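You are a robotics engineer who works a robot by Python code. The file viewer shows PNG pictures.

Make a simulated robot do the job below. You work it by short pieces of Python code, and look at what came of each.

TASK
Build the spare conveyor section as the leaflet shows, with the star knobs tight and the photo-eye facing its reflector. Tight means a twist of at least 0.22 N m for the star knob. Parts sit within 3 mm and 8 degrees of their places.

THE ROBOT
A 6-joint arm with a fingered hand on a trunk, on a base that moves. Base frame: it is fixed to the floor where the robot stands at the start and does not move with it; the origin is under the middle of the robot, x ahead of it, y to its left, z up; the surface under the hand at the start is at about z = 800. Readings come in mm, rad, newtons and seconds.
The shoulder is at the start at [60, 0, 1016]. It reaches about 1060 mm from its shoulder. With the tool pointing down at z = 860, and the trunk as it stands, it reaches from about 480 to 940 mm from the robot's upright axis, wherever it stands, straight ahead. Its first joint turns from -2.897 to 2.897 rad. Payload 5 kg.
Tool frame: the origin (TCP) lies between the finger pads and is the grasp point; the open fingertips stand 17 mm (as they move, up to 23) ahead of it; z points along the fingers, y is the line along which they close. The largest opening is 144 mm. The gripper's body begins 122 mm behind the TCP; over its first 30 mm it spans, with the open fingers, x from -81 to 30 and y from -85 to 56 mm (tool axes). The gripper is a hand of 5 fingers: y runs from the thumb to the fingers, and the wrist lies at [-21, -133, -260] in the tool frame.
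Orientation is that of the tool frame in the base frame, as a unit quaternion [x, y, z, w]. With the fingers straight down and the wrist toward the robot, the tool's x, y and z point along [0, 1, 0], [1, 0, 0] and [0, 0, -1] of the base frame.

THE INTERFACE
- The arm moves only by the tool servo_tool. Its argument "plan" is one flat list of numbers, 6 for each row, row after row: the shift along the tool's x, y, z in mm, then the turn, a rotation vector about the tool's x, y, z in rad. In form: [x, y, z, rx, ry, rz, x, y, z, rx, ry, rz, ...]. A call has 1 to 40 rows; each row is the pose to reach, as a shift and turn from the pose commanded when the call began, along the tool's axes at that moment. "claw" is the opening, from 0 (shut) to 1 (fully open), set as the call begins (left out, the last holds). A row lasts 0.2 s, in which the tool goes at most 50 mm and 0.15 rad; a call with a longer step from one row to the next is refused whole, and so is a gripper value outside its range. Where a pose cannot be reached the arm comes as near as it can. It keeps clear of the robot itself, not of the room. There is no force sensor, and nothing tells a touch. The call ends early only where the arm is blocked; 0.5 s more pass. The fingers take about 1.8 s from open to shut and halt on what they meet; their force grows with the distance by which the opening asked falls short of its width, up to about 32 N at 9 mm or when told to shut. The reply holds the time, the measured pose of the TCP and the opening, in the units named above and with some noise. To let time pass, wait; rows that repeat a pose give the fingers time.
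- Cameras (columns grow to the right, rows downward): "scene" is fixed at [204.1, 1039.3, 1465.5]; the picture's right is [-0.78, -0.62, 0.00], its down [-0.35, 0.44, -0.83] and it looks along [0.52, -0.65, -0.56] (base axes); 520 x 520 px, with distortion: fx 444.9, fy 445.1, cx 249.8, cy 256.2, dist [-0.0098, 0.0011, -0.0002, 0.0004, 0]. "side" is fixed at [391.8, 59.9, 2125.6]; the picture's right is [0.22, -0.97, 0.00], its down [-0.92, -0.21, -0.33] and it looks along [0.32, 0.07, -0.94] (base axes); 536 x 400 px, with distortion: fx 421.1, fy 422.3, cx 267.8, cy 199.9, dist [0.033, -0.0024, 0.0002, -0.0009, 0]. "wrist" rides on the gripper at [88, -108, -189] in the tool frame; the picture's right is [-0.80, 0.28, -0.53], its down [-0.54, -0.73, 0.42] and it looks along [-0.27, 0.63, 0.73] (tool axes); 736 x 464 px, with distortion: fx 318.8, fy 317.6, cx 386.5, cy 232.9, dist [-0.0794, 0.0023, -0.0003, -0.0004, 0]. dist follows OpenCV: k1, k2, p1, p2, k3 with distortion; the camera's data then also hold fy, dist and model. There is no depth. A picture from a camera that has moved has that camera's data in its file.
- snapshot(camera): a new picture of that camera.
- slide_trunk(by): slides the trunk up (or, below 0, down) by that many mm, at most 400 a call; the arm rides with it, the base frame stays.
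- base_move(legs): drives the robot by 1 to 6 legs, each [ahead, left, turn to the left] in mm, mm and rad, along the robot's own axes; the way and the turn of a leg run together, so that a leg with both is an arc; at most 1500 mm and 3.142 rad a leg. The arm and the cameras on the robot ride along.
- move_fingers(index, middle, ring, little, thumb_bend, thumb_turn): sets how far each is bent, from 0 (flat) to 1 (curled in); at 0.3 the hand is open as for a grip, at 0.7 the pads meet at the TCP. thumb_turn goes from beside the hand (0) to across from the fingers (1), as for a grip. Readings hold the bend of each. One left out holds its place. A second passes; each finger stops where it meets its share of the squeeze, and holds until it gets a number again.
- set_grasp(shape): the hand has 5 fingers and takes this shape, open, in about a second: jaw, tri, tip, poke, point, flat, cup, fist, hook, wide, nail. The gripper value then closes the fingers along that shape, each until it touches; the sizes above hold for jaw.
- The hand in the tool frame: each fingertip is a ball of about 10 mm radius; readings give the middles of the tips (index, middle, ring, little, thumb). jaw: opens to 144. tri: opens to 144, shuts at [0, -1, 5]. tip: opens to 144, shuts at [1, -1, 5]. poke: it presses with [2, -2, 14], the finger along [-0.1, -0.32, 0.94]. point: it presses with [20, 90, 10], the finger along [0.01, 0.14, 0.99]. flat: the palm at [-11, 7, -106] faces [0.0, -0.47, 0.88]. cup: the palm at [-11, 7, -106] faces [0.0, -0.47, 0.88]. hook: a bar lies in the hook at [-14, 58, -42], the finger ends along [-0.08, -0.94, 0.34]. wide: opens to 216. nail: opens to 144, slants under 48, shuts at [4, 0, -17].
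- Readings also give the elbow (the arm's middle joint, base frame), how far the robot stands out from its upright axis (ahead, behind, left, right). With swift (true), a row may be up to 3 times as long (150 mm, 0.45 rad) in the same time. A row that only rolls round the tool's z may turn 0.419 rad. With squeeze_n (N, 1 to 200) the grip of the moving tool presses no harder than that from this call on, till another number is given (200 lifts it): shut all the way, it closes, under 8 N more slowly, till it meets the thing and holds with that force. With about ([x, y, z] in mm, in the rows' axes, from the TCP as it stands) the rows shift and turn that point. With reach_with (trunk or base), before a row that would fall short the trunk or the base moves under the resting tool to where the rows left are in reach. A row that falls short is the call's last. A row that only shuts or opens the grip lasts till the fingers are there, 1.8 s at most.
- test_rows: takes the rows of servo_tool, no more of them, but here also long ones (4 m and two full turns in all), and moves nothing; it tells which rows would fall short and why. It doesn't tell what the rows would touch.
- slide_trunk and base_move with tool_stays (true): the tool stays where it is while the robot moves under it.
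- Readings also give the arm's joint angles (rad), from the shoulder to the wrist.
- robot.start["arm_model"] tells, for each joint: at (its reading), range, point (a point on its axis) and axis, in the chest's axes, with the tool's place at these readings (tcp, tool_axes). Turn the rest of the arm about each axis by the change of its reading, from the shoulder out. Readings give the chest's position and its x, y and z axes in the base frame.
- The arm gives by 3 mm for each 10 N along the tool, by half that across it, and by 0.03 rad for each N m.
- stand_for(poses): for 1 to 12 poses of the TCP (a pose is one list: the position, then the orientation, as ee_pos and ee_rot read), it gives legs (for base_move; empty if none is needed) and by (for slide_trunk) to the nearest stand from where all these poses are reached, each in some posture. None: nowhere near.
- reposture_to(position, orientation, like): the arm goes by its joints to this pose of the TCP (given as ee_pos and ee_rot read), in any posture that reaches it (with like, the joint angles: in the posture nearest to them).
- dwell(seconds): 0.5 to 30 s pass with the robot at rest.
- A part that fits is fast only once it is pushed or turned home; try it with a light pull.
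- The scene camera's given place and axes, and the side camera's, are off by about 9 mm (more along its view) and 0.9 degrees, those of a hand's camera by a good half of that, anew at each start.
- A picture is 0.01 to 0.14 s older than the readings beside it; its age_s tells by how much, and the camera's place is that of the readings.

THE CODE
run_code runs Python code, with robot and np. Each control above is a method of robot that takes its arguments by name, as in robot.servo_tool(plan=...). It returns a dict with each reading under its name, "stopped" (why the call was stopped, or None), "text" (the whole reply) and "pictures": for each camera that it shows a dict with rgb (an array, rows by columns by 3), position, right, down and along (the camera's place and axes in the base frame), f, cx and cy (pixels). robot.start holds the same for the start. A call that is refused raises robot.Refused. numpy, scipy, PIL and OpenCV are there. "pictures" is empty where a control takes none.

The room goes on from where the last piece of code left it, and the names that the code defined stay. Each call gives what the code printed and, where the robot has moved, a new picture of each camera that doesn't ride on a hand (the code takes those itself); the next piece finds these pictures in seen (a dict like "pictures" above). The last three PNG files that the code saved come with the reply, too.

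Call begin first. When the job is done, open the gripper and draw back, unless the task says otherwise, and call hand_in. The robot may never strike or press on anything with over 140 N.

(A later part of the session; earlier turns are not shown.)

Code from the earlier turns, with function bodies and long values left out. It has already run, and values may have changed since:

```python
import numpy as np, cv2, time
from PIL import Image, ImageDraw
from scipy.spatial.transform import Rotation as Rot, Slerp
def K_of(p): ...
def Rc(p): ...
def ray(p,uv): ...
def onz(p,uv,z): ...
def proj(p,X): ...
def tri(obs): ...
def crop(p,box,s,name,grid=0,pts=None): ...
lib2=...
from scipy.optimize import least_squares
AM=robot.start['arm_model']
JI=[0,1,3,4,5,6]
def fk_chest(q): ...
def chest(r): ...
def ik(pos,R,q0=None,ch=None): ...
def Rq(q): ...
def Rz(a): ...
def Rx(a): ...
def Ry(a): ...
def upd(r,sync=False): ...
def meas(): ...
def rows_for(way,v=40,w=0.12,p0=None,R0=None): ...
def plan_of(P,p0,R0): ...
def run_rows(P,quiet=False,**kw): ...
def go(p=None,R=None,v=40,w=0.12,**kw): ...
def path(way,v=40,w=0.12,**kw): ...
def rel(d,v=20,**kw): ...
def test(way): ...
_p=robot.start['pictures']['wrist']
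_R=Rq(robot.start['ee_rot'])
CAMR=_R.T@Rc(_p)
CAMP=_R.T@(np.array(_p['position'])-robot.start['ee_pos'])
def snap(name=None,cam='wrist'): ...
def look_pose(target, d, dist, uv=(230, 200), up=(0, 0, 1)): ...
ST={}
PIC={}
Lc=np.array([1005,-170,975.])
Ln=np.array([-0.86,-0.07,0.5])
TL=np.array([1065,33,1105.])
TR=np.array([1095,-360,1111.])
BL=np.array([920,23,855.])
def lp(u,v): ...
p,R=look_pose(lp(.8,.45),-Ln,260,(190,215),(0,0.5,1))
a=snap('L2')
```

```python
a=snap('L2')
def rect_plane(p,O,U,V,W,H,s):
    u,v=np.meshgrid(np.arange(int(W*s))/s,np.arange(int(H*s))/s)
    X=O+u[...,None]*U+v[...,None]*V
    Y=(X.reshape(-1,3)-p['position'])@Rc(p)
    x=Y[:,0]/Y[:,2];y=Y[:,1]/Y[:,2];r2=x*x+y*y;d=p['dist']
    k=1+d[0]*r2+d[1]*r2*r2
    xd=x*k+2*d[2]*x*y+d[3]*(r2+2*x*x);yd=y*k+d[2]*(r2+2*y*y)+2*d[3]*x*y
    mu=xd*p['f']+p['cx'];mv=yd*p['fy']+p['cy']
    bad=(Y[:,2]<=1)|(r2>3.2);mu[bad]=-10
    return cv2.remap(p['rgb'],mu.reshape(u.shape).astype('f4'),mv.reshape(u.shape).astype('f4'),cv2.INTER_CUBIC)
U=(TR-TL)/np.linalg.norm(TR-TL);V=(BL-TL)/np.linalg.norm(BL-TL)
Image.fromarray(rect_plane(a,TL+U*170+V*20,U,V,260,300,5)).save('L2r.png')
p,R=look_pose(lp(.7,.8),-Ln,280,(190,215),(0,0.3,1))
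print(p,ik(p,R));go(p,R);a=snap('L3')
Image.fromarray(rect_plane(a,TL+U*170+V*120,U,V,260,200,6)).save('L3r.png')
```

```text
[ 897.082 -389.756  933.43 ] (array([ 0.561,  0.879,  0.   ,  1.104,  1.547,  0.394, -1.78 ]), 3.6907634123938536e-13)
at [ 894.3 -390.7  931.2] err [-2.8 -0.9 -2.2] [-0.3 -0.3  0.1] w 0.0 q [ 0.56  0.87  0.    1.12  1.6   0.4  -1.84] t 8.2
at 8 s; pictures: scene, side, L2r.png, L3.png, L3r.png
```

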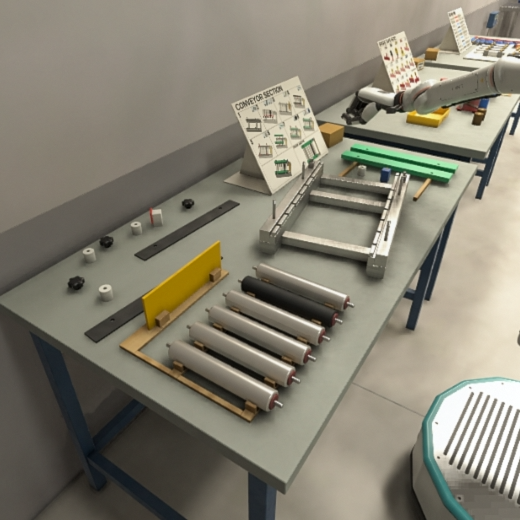

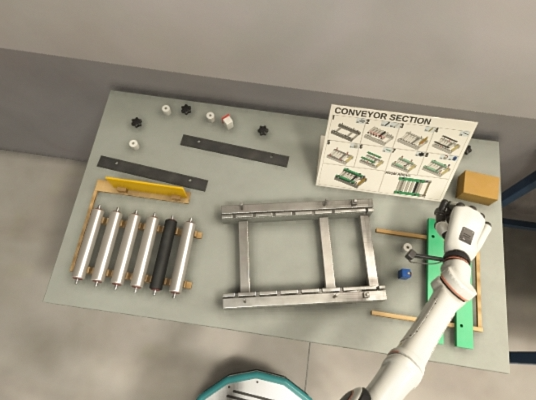

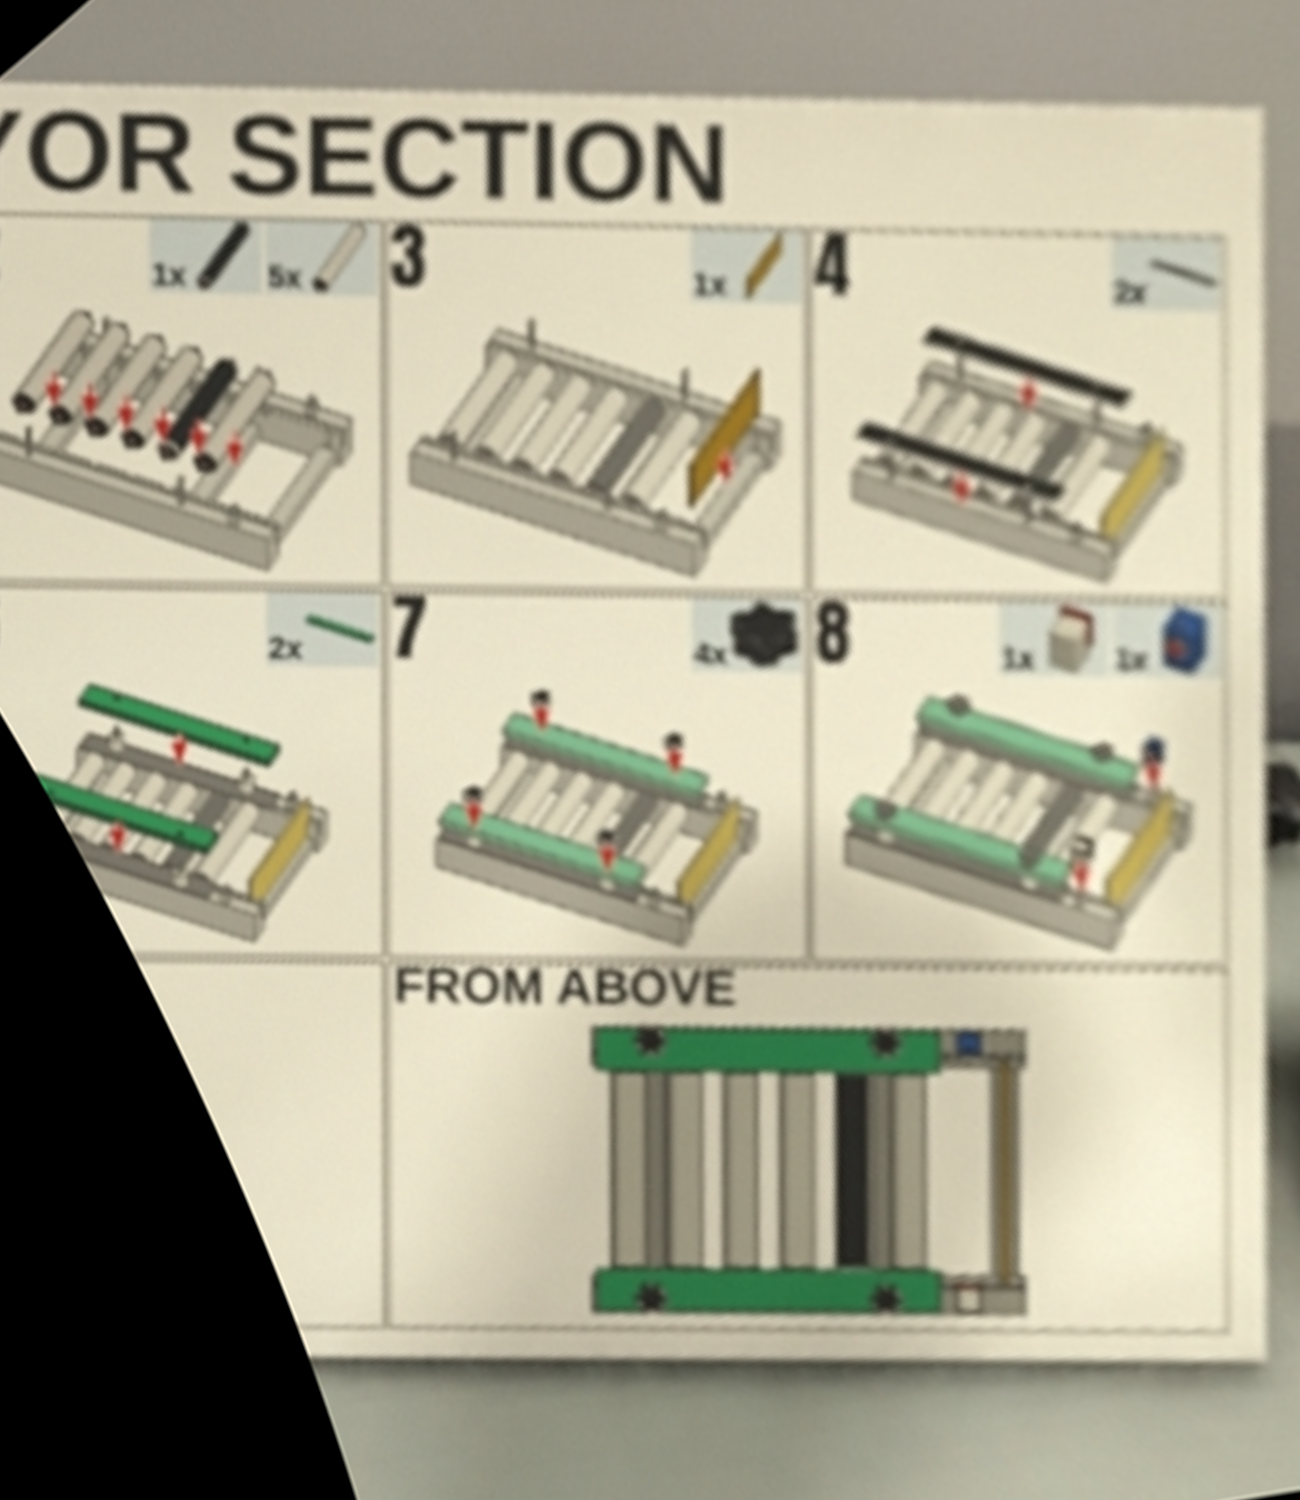

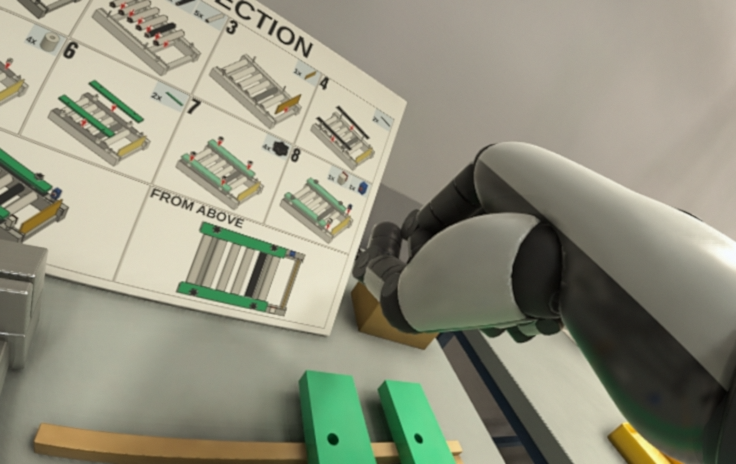

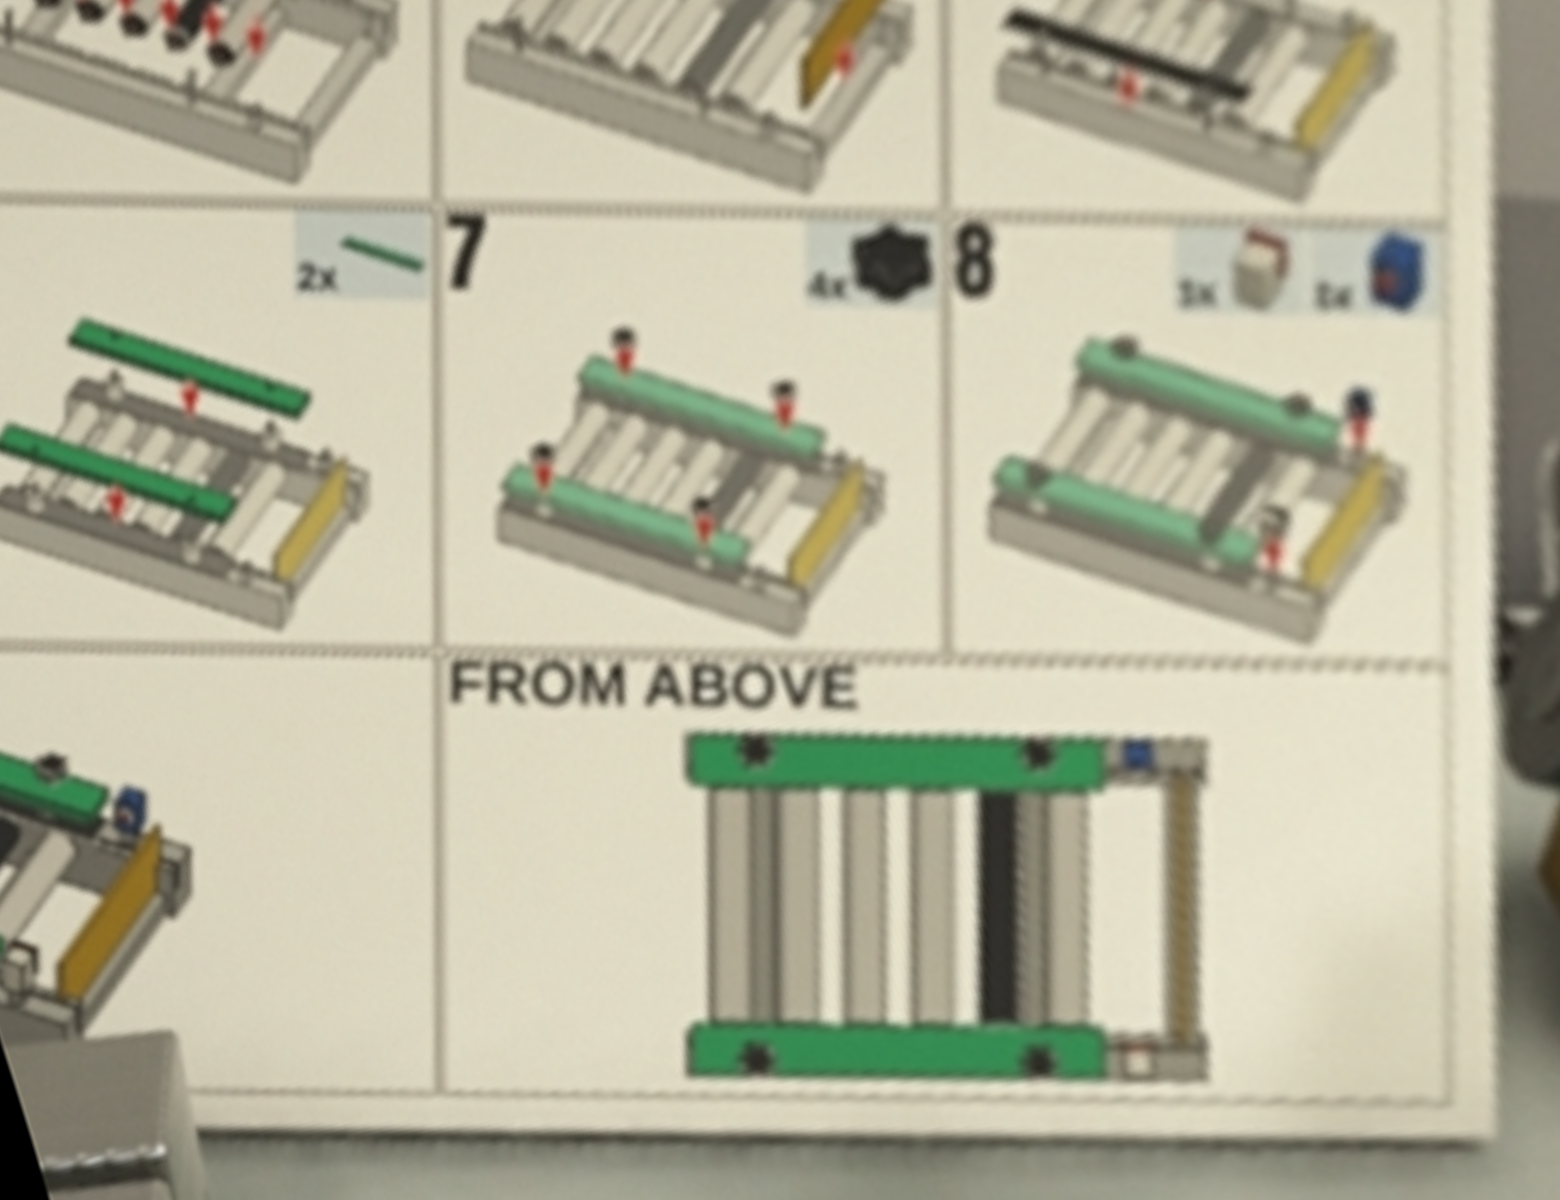

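```python
lib3=r'''
def precheck(P,tol=1.0):
    q=np.array(ST['r']['joint angles']);mx=0
    for k,(p,R) in enumerate(P):
        q2,e=ik(p,R,q)
        dq=np.abs(q2-q).max();mx=max(mx,dq)
        if e>tol or dq>0.7:
            raise RuntimeError('precheck row %d/%d err %.1f dq %.2f q %s p %s'%(k,len(P),e,dq,np.round(q2,2),p))
        q=q2
    return q
def go(p=None,R=None,v=40,w=0.12,check=True,**kw):
    if p is None:p=ST['p']
    P=rows_for([(p,R)],v,w)
    if check: precheck(P)
    return run_rows(P,**kw)
def path(way,v=40,w=0.12,check=True,**kw):
    P=rows_for(way,v,w)
    if check: precheck(P)
    return run_rows(P,**kw)
def rect_plane(p,O,U,V,W,H,s):
    u,v=np.meshgrid(np.arange(int(W*s))/s,np.arange(int(H*s))/s)
    X=np.array(O)+u[...,None]*np.array(U)+v[...,None]*np.array(V)
    Y=(X.reshape(-1,3)-p['position'])@Rc(p)
    x=Y[:,0]/Y[:,2];y=Y[:,1]/Y[:,2];r2=x*x+y*y;d=p['dist']
    k=1+d[0]*r2+d[1]*r2*r2
    xd=x*k+2*d[2]*x*y+d[3]*(r2+2*x*x);yd=y*k+d[2]*(r2+2*y*y)+2*d[3]*x*y
    mu=xd*p['f']+p['cx'];mv=yd*p['fy']+p['cy']
    bad=(Y[:,2]<=1)|(r2>3.2);mu[bad]=-10
    return cv2.remap(p['rgb'],mu.reshape(u.shape).astype('f4'),mv.reshape(u.shape).astype('f4'),cv2.INTER_CUBIC)
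def dwell(s=0.5):
    return upd(robot.dwell(seconds=s))
'''
open('lib3.py','w').write(lib3); exec(lib3)
go(ST['p']+np.array([-40,0,60]))
p,R=look_pose(lp(.3,.7),-Ln,310,(200,215),(0,0.3,1));print(p)
go(p,R);dwell();a=snap('L4')
Image.fromarray(rect_plane(a,TL+U*-10+V*130,U,V,240,190,6)).save('L4r.png')
p,R=look_pose(lp(.3,.3),-Ln,290,(200,215),(0,0.5,1));print(p)
go(p,R);dwell();a=snap('L5')
Image.fromarray(rect_plane(a,TL+U*-10+V*40,U,V,240,190,6)).save('L5r.png')
```

```text
at [ 854.  -388.7  992.9] err [-3.1  1.1 -0.5] [-0.2 -0.2  0.1] w 0.0 q [ 0.6   0.7   0.    1.26  1.47  0.43 -1.73] t 9.9
[ 874.833 -229.351  968.245]
at [ 871.2 -227.8  967.6] err [-3.6  1.6 -0.6] [ 0.  -0.2 -0. ] w 0.0 q [ 0.36  0.56  0.    1.54  2.24  0.27 -2.34] t 11.5
[ 962.146 -224.181 1078.937]
at [ 958.  -223.6 1075.5] err [-4.1  0.6 -3.4] [-0.2  0.3  0.2] w 0.0 q [ 0.31  0.72  0.    1.02  0.7   0.27 -0.93] t 13.5
at 14 s; pictures: scene, side, L4r.png, L5.png, L5r.png
```

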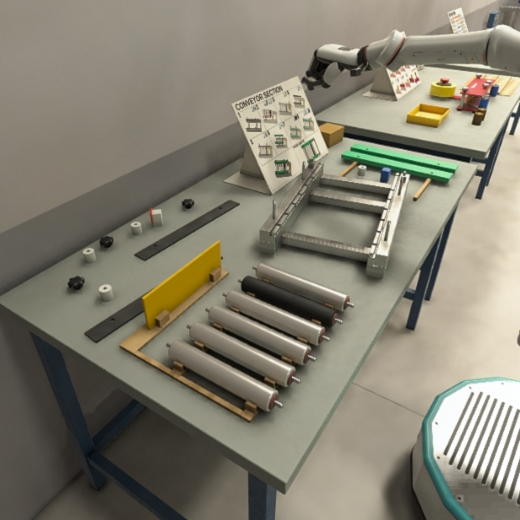

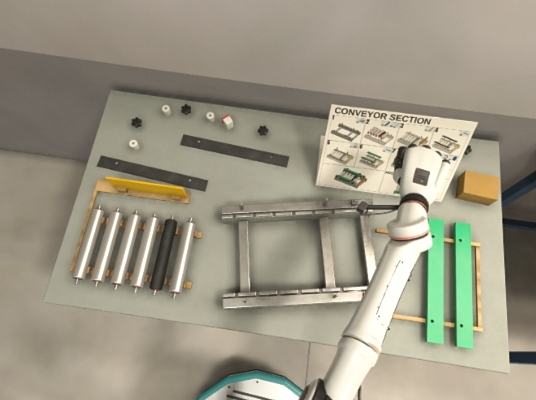

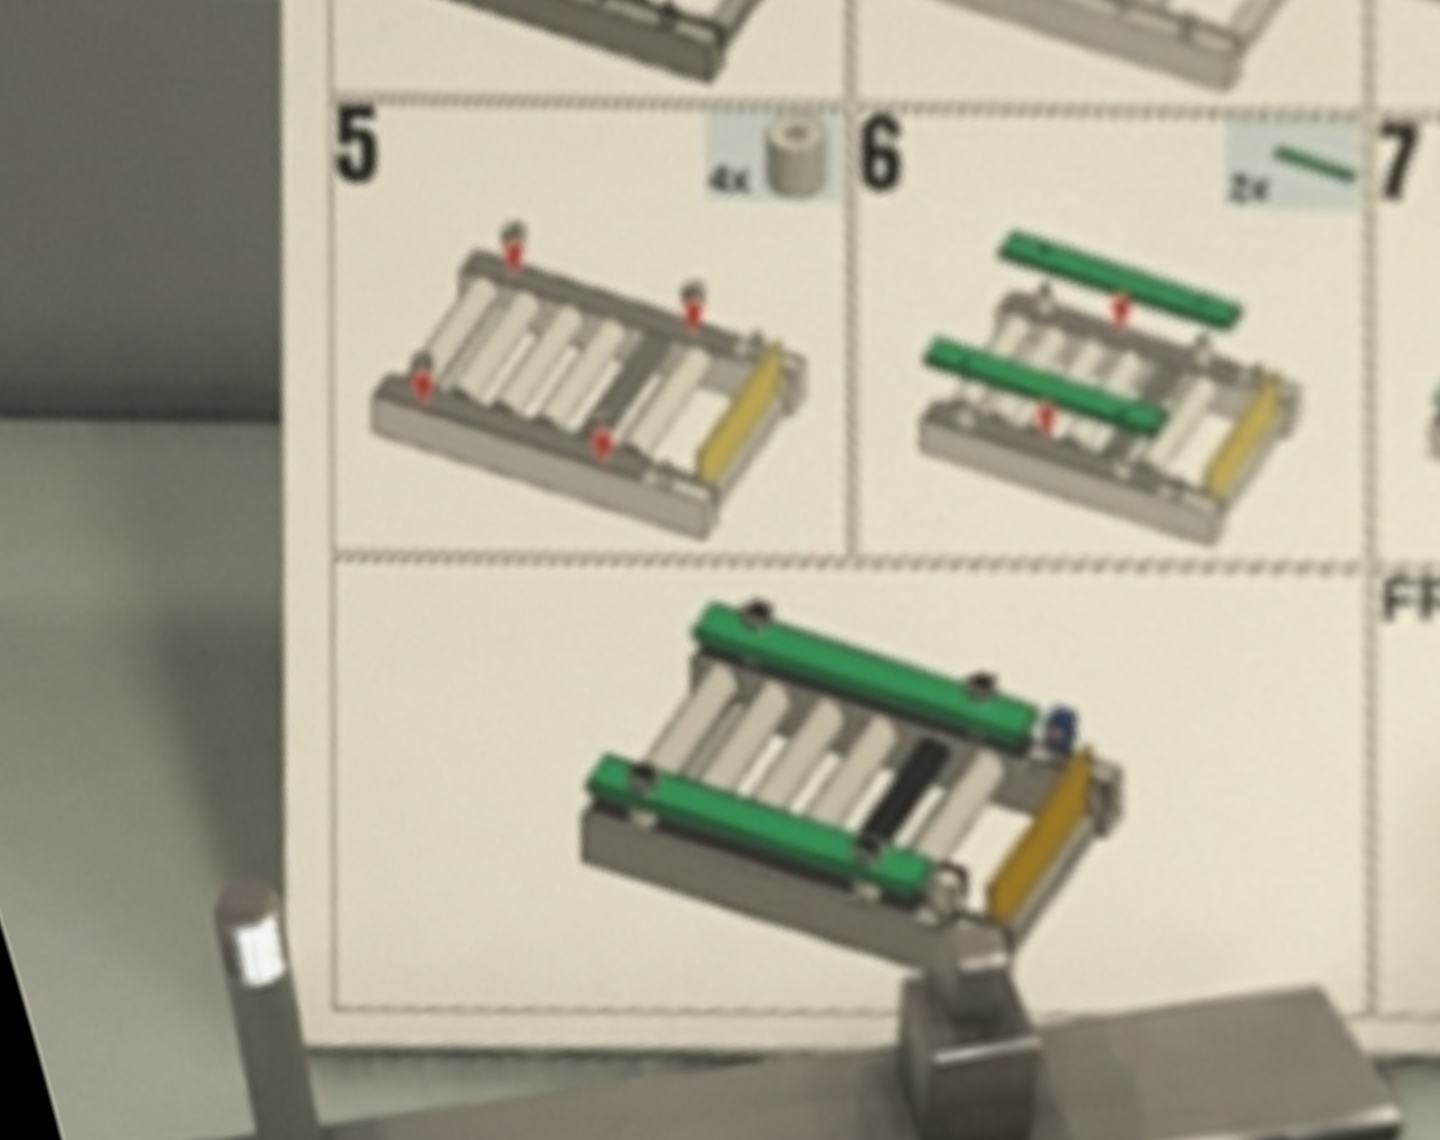

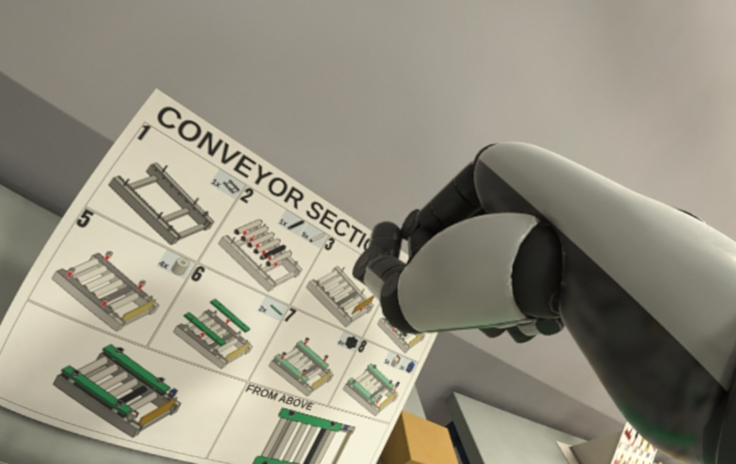

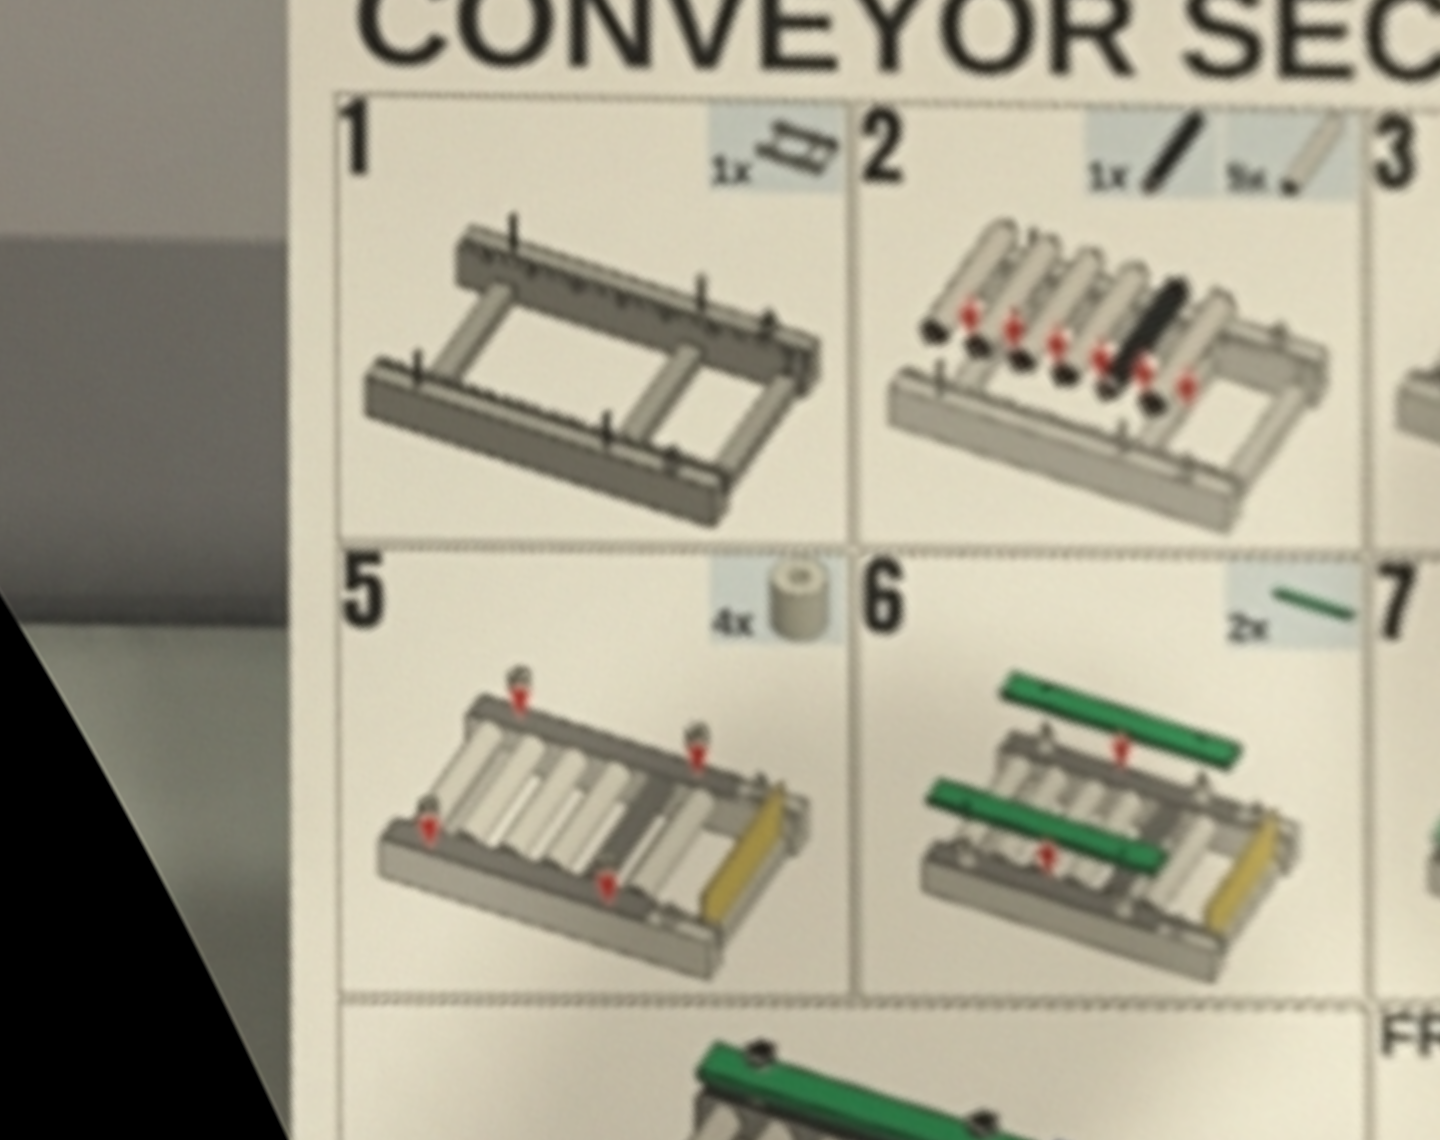

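```python
P=[];Q=[];CP=[];CR=[]
for i in range(8):
    r=dwell();P.append(r['ee_pos']);Q.append(r['ee_rot'])
    s=robot.snapshot(camera='wrist');p=s['pictures']['wrist'];CP.append(p['position']);CR.append(np.r_[p['right'],p['along']])
print(s.keys());print(np.array(P));print(np.array(Q));print(np.array(CP));
with np.printoptions(precision=4): print(np.array(CR))
print(r['text'])
```

```text
dict_keys(['stopped', 'text', 'taken', 'pictures'])
[[ 959.4 -222.7 1076.8]
 [ 959.5 -222.7 1076.9]
 [ 959.5 -222.7 1076.9]
 [ 959.4 -222.8 1076.9]
 [ 959.4 -222.8 1076.9]
 [ 959.4 -222.8 1076.9]
 [ 959.4 -222.7 1076.9]
 [ 959.5 -222.7 1076.9]]
[[0.71  0.641 0.174 0.233]
 [0.71  0.641 0.174 0.233]
 [0.71  0.641 0.174 0.233]
 [0.71  0.641 0.174 0.233]
 [0.71  0.641 0.174 0.233]
 [0.71  0.641 0.174 0.233]
 [0.71  0.641 0.174 0.233]
 [0.71  0.641 0.174 0.233]]
[[ 776.7 -108.8 1169.8]
 [ 776.7 -108.8 1169.8]
 [ 776.7 -108.8 1169.8]
 [ 776.6 -108.9 1169.8]
 [ 776.7 -108.9 1169.8]
 [ 776.7 -108.9 1169.8]
 [ 776.7 -108.8 1169.8]
 [ 776.7 -108.8 1169.8]]
[[-0.1495 -0.752   0.6419  0.8871 -0.3887 -0.2488]
 [-0.1496 -0.7521  0.6418  0.8871 -0.3888 -0.2487]
 [-0.1496 -0.7521  0.6418  0.8871 -0.3888 -0.2487]
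 [-0.1496 -0.7521  0.6418  0.8871 -0.3888 -0.2487]
 [-0.1496 -0.7521  0.6418  0.8871 -0.3888 -0.2487]
 [-0.1496 -0.7521  0.6418  0.8871 -0.3888 -0.2487]
 [-0.1496 -0.7521  0.6418  0.8871 -0.3888 -0.2487]
 [-0.1496 -0.7521  0.6418  0.8871 -0.3888 -0.2487]]
t: 18.1
ee_pos: [959.5, -222.7, 1076.9]
ee_rot: [0.71, 0.641, 0.174, 0.233]
width: 0.0
shape: fist
bend: [1.0, 1.0, 1.0, 1.0, 0.85, 0.84]
fingertips: [[7.5, -8.4, -82.0], [-14.2, -9.9, -80.7], [-34.5, -12.6, -89.1], [-51.8, -12.6, -94.5], [28.4, 24.7, -28.4]]
joint angles: [0.311, 0.721, 0.0, 1.023, 0.714, 0.269, -0.948]
elbow: [307.3, -80.8, 1258.9]
trunk travel left (down, up): [-425.0, 165.0]
robot x, y, heading: [2.6, -0.6, 0.001]
stands out: [983.0, 319.0, 319.0, 319.0]
chest position: [1.2, 0.4, 1013.4]
chest axes: [[1.0, 0.0, -0.0018], [0.0, 1.0, 0.0002], [0.0018, -0.0002, 1.0]]
at 18 s; pictures: scene, side
```

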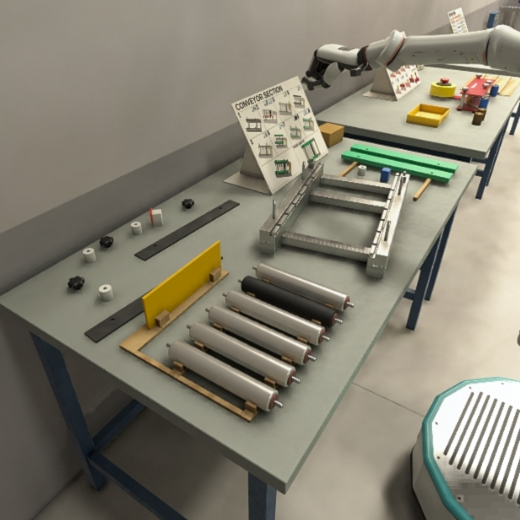

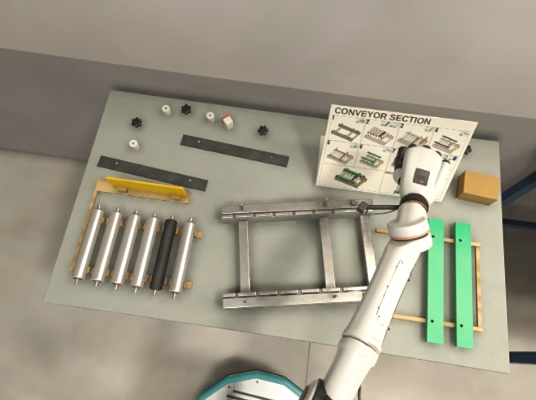

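```python
lib4=r'''
def toolpose(p):
    R=Rc(p)@CAMR.T
    return np.array(p['position'])-R@CAMP,R
def snap(name=None,cam='wrist',save=False):
    r=robot.snapshot(camera=cam);p=dict(r['pictures'][cam])
    if cam=='wrist':
        p['tp'],p['tR']=toolpose(p);p['q']=ST['r']['joint angles']
    if name:
        PIC[name]=p
        if save: Image.fromarray(p['rgb']).save(name+'.png')
    return p
def settle(s=0.6,sync=True):
    dwell(s);p=snap()
    e=p['tp']-ST['p'];er=Rot.from_matrix(p['tR']@ST['R'].T).as_rotvec()
    if sync: ST['p']=p['tp'].copy();ST['R']=p['tR'].copy()
    return e,np.degrees(er)
'''
open('lib4.py','w').write(lib4); exec(lib4)
for k,p in PIC.items(): p['tp'],p['tR']=toolpose(p)
print(settle())
go(ST['p']+np.array([-150,40,30]))
views=[]
for d,up,dist,uv,tg in [((0.86,0.07,-0.5),(0,1,0.6),430,(230,200),(.5,.5)),
   ((0.7,-0.4,-0.6),(0,0.3,1),430,(250,200),(.4,.5)),
   ((0.6,-0.6,-0.55),(0,-0.3,1),450,(260,160),(.4,.5)),
   ((0.55,-0.5,-0.75),(0.5,1,0.6),480,(250,230),(.4,.6)),
   ((0.55,-0.2,-0.85),(1,0.2,0.6),500,(300,130),(.4,.6)),
   ((0.7,-0.1,-0.7),(0.3,-0.8,0.6),480,(400,100),(.5,.5)),
   ((0.85,-0.1,-0.4),(0,-0.6,1),450,(450,90),(.5,.5)),
   ((0.85,0.2,-0.45),(0,0.2,1),420,(170,250),(.5,.5)),
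   ((0.7,0.25,-0.7),(0,0.8,1),430,(200,300),(.5,.5)),
   ((0.92,-0.2,-0.3),(0,1,0.3),430,(200,150),(.5,.5)),
   ((0.8,-0.3,-0.5),(0,1,0.1),500,(150,300),(.5,.5)),
   ]:
    p,R=look_pose(lp(*tg),d,dist,uv,up);q,e=ik(p,R)
    print(p,'clr',round((p-Lc)@Ln),'z',R[:,2],q,round(e,1));views.append((p,R))
```

```text
(array([-3.501, -0.514, -2.027]), array([-0.304,  0.076,  0.165]))
at [ 809.7 -183.  1108.4] err [1.1 1.7 1.5] [ 0.1 -0.2  0. ] w 0.0 q [ 0.33  0.23  0.    1.67  1.49  0.21 -1.71] t 20.0
[ 845.867 -291.401 1140.606] clr 228 z [ 0.57  -0.319 -0.757] [ 0.484  0.456  0.     1.268  0.969  0.572 -1.922] 0.0
[ 776.235 -124.25  1084.227] clr 248 z [ 0.31  -0.159 -0.937] [ 0.019  0.247  0.     1.576  2.393 -0.794 -1.581] 0.0
[ 768.708   17.835 1022.675] clr 214 z [ 0.498 -0.004 -0.867] [-0.265  0.37   0.     1.542  2.543 -1.237 -0.504] 0.0
[ 845.814  -90.496 1199.643] clr 244 z [ 0.052 -0.568 -0.821] [-0.079  0.674  0.     0.637  2.862 -1.331 -2.723] 1.7
[ 734.874 -148.964 1160.125] clr 323 z [-0.206  0.068 -0.976] [ 0.2    0.627  0.     0.622 -0.719  1.797 -0.291] 0.0
[ 760.08   -28.468 1119.25 ] clr 273 z [ 0.433  0.817 -0.382] [0.323 0.212 0.    1.641 0.638 0.868 0.381] 0.0
[ 744.633  -26.02  1007.286] clr 230 z [ 0.382  0.864 -0.327] [ 0.402  0.366  0.     1.908  1.486  0.941 -0.959] 0.0
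[ 835.046 -347.745 1070.841] clr 207 z [ 0.641  0.098 -0.762] [ 0.62   0.563  0.     1.368  1.54   0.614 -1.775] 0.0
[ 926.468 -301.572 1179.553] clr 179 z [ 0.527  0.089 -0.845] [ 0.548  1.06   0.     0.206  0.614  1.182 -1.417] 30.2
[ 779.924 -237.043 1141.845] clr 282 z [ 0.543 -0.708 -0.451] [ 0.229  0.152  0.     1.877  0.519 -0.487 -1.078] 0.0
[ 820.551 -103.482 1253.856] clr 293 z [ 0.702 -0.546 -0.457] [ 0.114  0.106  0.     1.6    1.158  0.06  -2.172] 0.0
at 20 s; pictures: scene, side
```

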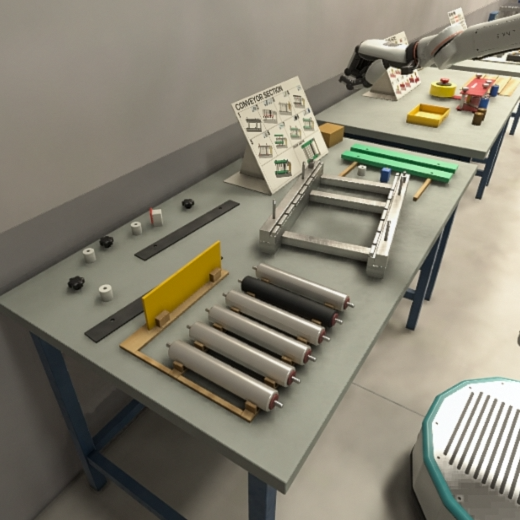

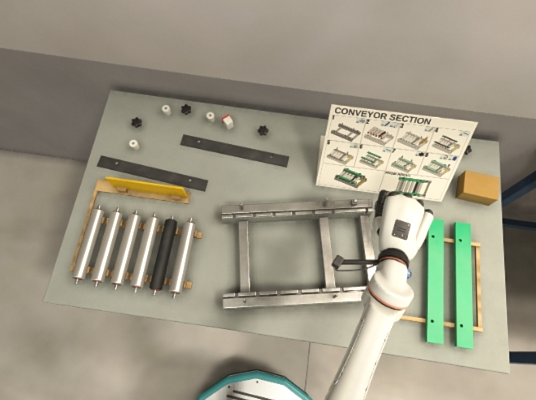

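```python
lib5=r'''
def fk(q,ch=None):
    c,C=ch if ch is not None else chest(ST['r'])
    p,R,pts=fk_chest(q);return c+C@p,C@R,pts@C.T+c
def jrows(p,R,q1=None,v=40,w=0.12):
    q0,_=ik(ST['p'],ST['R'])
    q1,e=ik(p,R,q0 if q1 is None else q1)
    if e>1: raise RuntimeError('ik err %.1f %s'%(e,q1))
    for n in range(1,200):
        P=[fk(q0+(q1-q0)*k/n)[:2] for k in range(n+1)]
        if np.abs(q1-q0).max()/n<0.2 and all(np.linalg.norm(a[0]-b[0])<v and Rot.from_matrix(a[1].T@b[1]).magnitude()<w for a,b in zip(P,P[1:])):break
    P[-1]=(np.array(p,float),R)
    return P[1:]
def goq(p,R,q1=None,zmin=980,v=40,w=0.12,**kw):
    P=jrows(p,R,q1,v,w)
    zm=min(a[0][2] for a in P)
    if zm<min(zmin,ST['p'][2]-2,p[2]-2): raise RuntimeError('path low %.0f'%zm)
    return run_rows(P,**kw)
def camof(p,R):
    C=R@CAMR
    return dict(position=p+R@CAMP,right=C[:,0],down=C[:,1],along=C[:,2],f=318.8,fy=317.6,cx=386.5,cy=232.9,dist=np.array([-0.0794,0.0023,-0.0003,-0.0004,0]))
'''
open('lib5.py','w').write(lib5); exec(lib5)
fistpoly=np.array([(345,270),(365,215),(410,200),(480,135),(560,145),(736,225),(736,464),(640,464),(560,350),(400,340)],np.int32)
FM=np.zeros((464,736),np.uint8);cv2.fillPoly(FM,[fistpoly],1)
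G=np.array([lp(u,v) for u in np.linspace(0.05,.95,6) for v in np.linspace(0.05,.95,5)])
rng=np.random.default_rng(0);cands=[]
while len(cands)<150:
    q=np.array([rng.uniform(-.4,.8),rng.uniform(-.3,.8),0,rng.uniform(.7,2.2),rng.uniform(-1.3,1.6),rng.uniform(.3,1.4),rng.uniform(-2.4,1.2)])
    p,R,_=fk(q)
    if not(990<p[2]<1250) or (p-Lc)@Ln<130 or R[2,2]>-0.3: continue
    c=camof(p,R)
    v=c['position']-Lc
    if np.linalg.norm(v)>560 or v@Ln/np.linalg.norm(v)<0.7 or c['position'][2]<1050: continue
    Y=(G-c['position'])@Rc(c)
    if (Y[:,2]<50).any() or (np.abs(Y[:,:2]).max(1)/Y[:,2]).max()>1.6: continue
    uv=proj(c,G).round().astype(int);ok=(uv[:,0]>0)&(uv[:,0]<736)&(uv[:,1]>0)&(uv[:,1]<464)
    n=sum(FM[b,a]==0 for a,b in uv[ok])
    if n>=20: cands.append((q,p,R))
sel=[0]
for k in range(13):
    d=[min(Rot.from_matrix(c[2].T@cands[s][2]).magnitude() for s in sel) for c in cands];sel.append(int(np.argmax(d)))
order=[];qc=np.array(ST['r']['joint angles'])
while sel:
    s=min(sel,key=lambda s:np.linalg.norm(cands[s][0]-qc));sel.remove(s);order.append(s);qc=cands[s][0]
for s in order: print(cands[s][0],cands[s][1],cands[s][2][:,2])
qc=np.array(ST['r']['joint angles'])
for s in order:
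    PP=[fk(qc+(cands[s][0]-qc)*t)[0] for t in np.linspace(0,1,20)];qc=cands[s][0]
    print(round(min(p[2] for p in PP)),round(min((p-Lc)@Ln for p in PP)),end=' | ')
```

```text
[ 0.566  0.286  0.     1.546  1.499  0.645 -1.701] [ 795.83  -259.304 1181.283] [ 0.687  0.149 -0.711]
[ 0.463  0.754  0.     0.925  0.995  0.979 -1.806] [ 906.714 -195.817 1101.791] [ 0.564  0.152 -0.812]
[ 0.599  0.591  0.     0.917  0.829  1.175 -2.362] [ 835.806 -290.317 1211.854] [ 0.727 -0.181 -0.662]
[ 0.502  0.353  0.     1.555  0.68   0.982 -0.999] [ 722.517 -146.044 1029.26 ] [ 0.15   0.469 -0.871]
[ 0.549  0.349  0.     1.848  1.117  1.127 -0.948] [ 692.471  -79.501 1009.815] [ 0.248  0.865 -0.435]
[ 0.684  0.418  0.     1.409  1.313  0.634 -0.641] [ 796.495 -349.082 1176.409] [ 0.764  0.462 -0.451]
[0.607 0.107 0.    1.942 0.831 0.548 0.596] [ 686.995 -248.73  1053.489] [ 0.822  0.472 -0.319]
[0.408 0.05  0.    1.766 0.035 0.858 0.443] [ 657.517 -148.341 1067.313] [ 0.307  0.508 -0.805]
[ 0.188  0.277  0.     1.296 -0.908  0.581  0.93 ] [ 829.949 -206.719 1239.076] [ 0.541 -0.155 -0.826]
[-0.051  0.569  0.     1.112 -1.086  1.052  0.477] [ 841.011  -97.548 1064.795] [ 0.07  -0.354 -0.932]
[ 0.057  0.256  0.     1.485 -1.091  0.432 -0.218] [ 819.79  -162.179 1174.589] [ 0.404 -0.766 -0.501]
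[ 0.273  0.414  0.     1.146 -0.493  1.217 -0.781] [ 713.38  -229.89  1093.655] [-0.159 -0.378 -0.912]
[ 0.185  0.5    0.     0.797 -0.61   1.281 -1.763] [ 786.297 -249.637 1243.251] [ 0.282 -0.83  -0.482]
[ 0.098  0.233  0.     1.814  0.094  0.35  -2.323] [ 766.484 -108.385  995.139] [ 0.737 -0.562 -0.376]
1110 237 | 1102 150 | 1102 150 | 1029 259 | 1010 268 | 1010 262 | 1053 293 | 1053 317 | 1067 285 | 1065 181 | 1065 181 | 1094 259 | 1094 314 | 995 210 |
at 20 s; pictures: none, as the robot has not moved
```

```python
for i,s in enumerate(order):
    q,p,R=cands[s]
    goq(p,R,q,quiet=True);e=settle(0.8);snap('C%d'%i)
    print(i,e,np.array(ST['r']['joint angles'])-q)
def sheet(names,fn,cols=3,s=0.7):
    ims=[cv2.resize(PIC[n]['rgb'],None,fx=s,fy=s,interpolation=cv2.INTER_AREA) for n in names]
    for im,n in zip(ims,names): cv2.putText(im,n,(5,20),0,0.7,(255,0,0),2)
    while len(ims)%cols: ims.append(ims[0]*0)
    Image.fromarray(np.vstack([np.hstack(ims[i:i+cols]) for i in range(0,len(ims),cols)])).save(fn)
sheet(['C%d'%i for i in range(14)],'sheet.png')
```

```text
0 (array([-0.368, -0.417, -0.538]), array([ 0.162, -0.176, -0.21 ])) [-0.002 -0.007  0.     0.013  0.016 -0.001 -0.011]
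1 (array([ 1.553, -0.073,  2.209]), array([-0.088,  0.065,  0.016])) [-0.002 -0.01   0.     0.01  -0.    -0.002 -0.   ]
2 (array([-1.181,  0.314, -0.519]), array([ 0.223, -0.196, -0.111])) [-0.    -0.019  0.     0.031  0.012 -0.006 -0.012]
3 (array([-0.789,  0.275, -1.589]), array([-0.015,  0.323,  0.303])) [ 0.001 -0.002  0.     0.004 -0.006  0.008 -0.005]
4 (array([ 0.212, -0.509, -0.065]), array([-0.352, -0.044,  0.008])) [-0.003 -0.007  0.     0.007  0.005 -0.005 -0.001]
5 (array([-1.635, -2.286, -2.608]), array([ 0.339,  0.167, -0.058])) [ 0.004 -0.004  0.     0.008  0.001  0.005 -0.001]
6 (array([3.061, 3.081, 2.261]), array([ 0.078, -0.464,  0.219])) [-0.005 -0.002  0.     0.001  0.015 -0.002 -0.008]
7 (array([-2.964, -1.814, -0.864]), array([-0.271,  0.262, -0.241])) [-0.    -0.006  0.     0.007 -0.007 -0.001  0.006]
8 (array([ 2.984, -0.731,  2.675]), array([ 0.091,  0.179, -0.098])) [-0.001  0.007  0.    -0.015  0.009  0.011 -0.014]
9 (array([-0.735, -1.115, -2.779]), array([ 0.078, -0.143,  0.094])) [ 0.    -0.01   0.     0.022  0.002 -0.019  0.017]
10 (array([-1.774,  1.202,  1.61 ]), array([-0.038, -0.345,  0.181])) [-0.001 -0.01   0.     0.014 -0.009 -0.008  0.016]
11 (array([2.201, 2.086, 0.154]), array([-0.257,  0.276,  0.15 ])) [-0.006  0.001  0.    -0.001 -0.008  0.008  0.003]
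12 (array([-1.239, -2.67 , -0.309]), array([ 0.561, -0.169, -0.28 ])) [ 0.005 -0.011  0.     0.016  0.011 -0.007  0.005]
13 (array([-1.348,  0.376, -0.568]), array([-0.162,  0.128, -0.25 ])) [-0.    -0.006  0.     0.008 -0.022 -0.001  0.024]
at 62 s; pictures: scene, side, sheet.png
```

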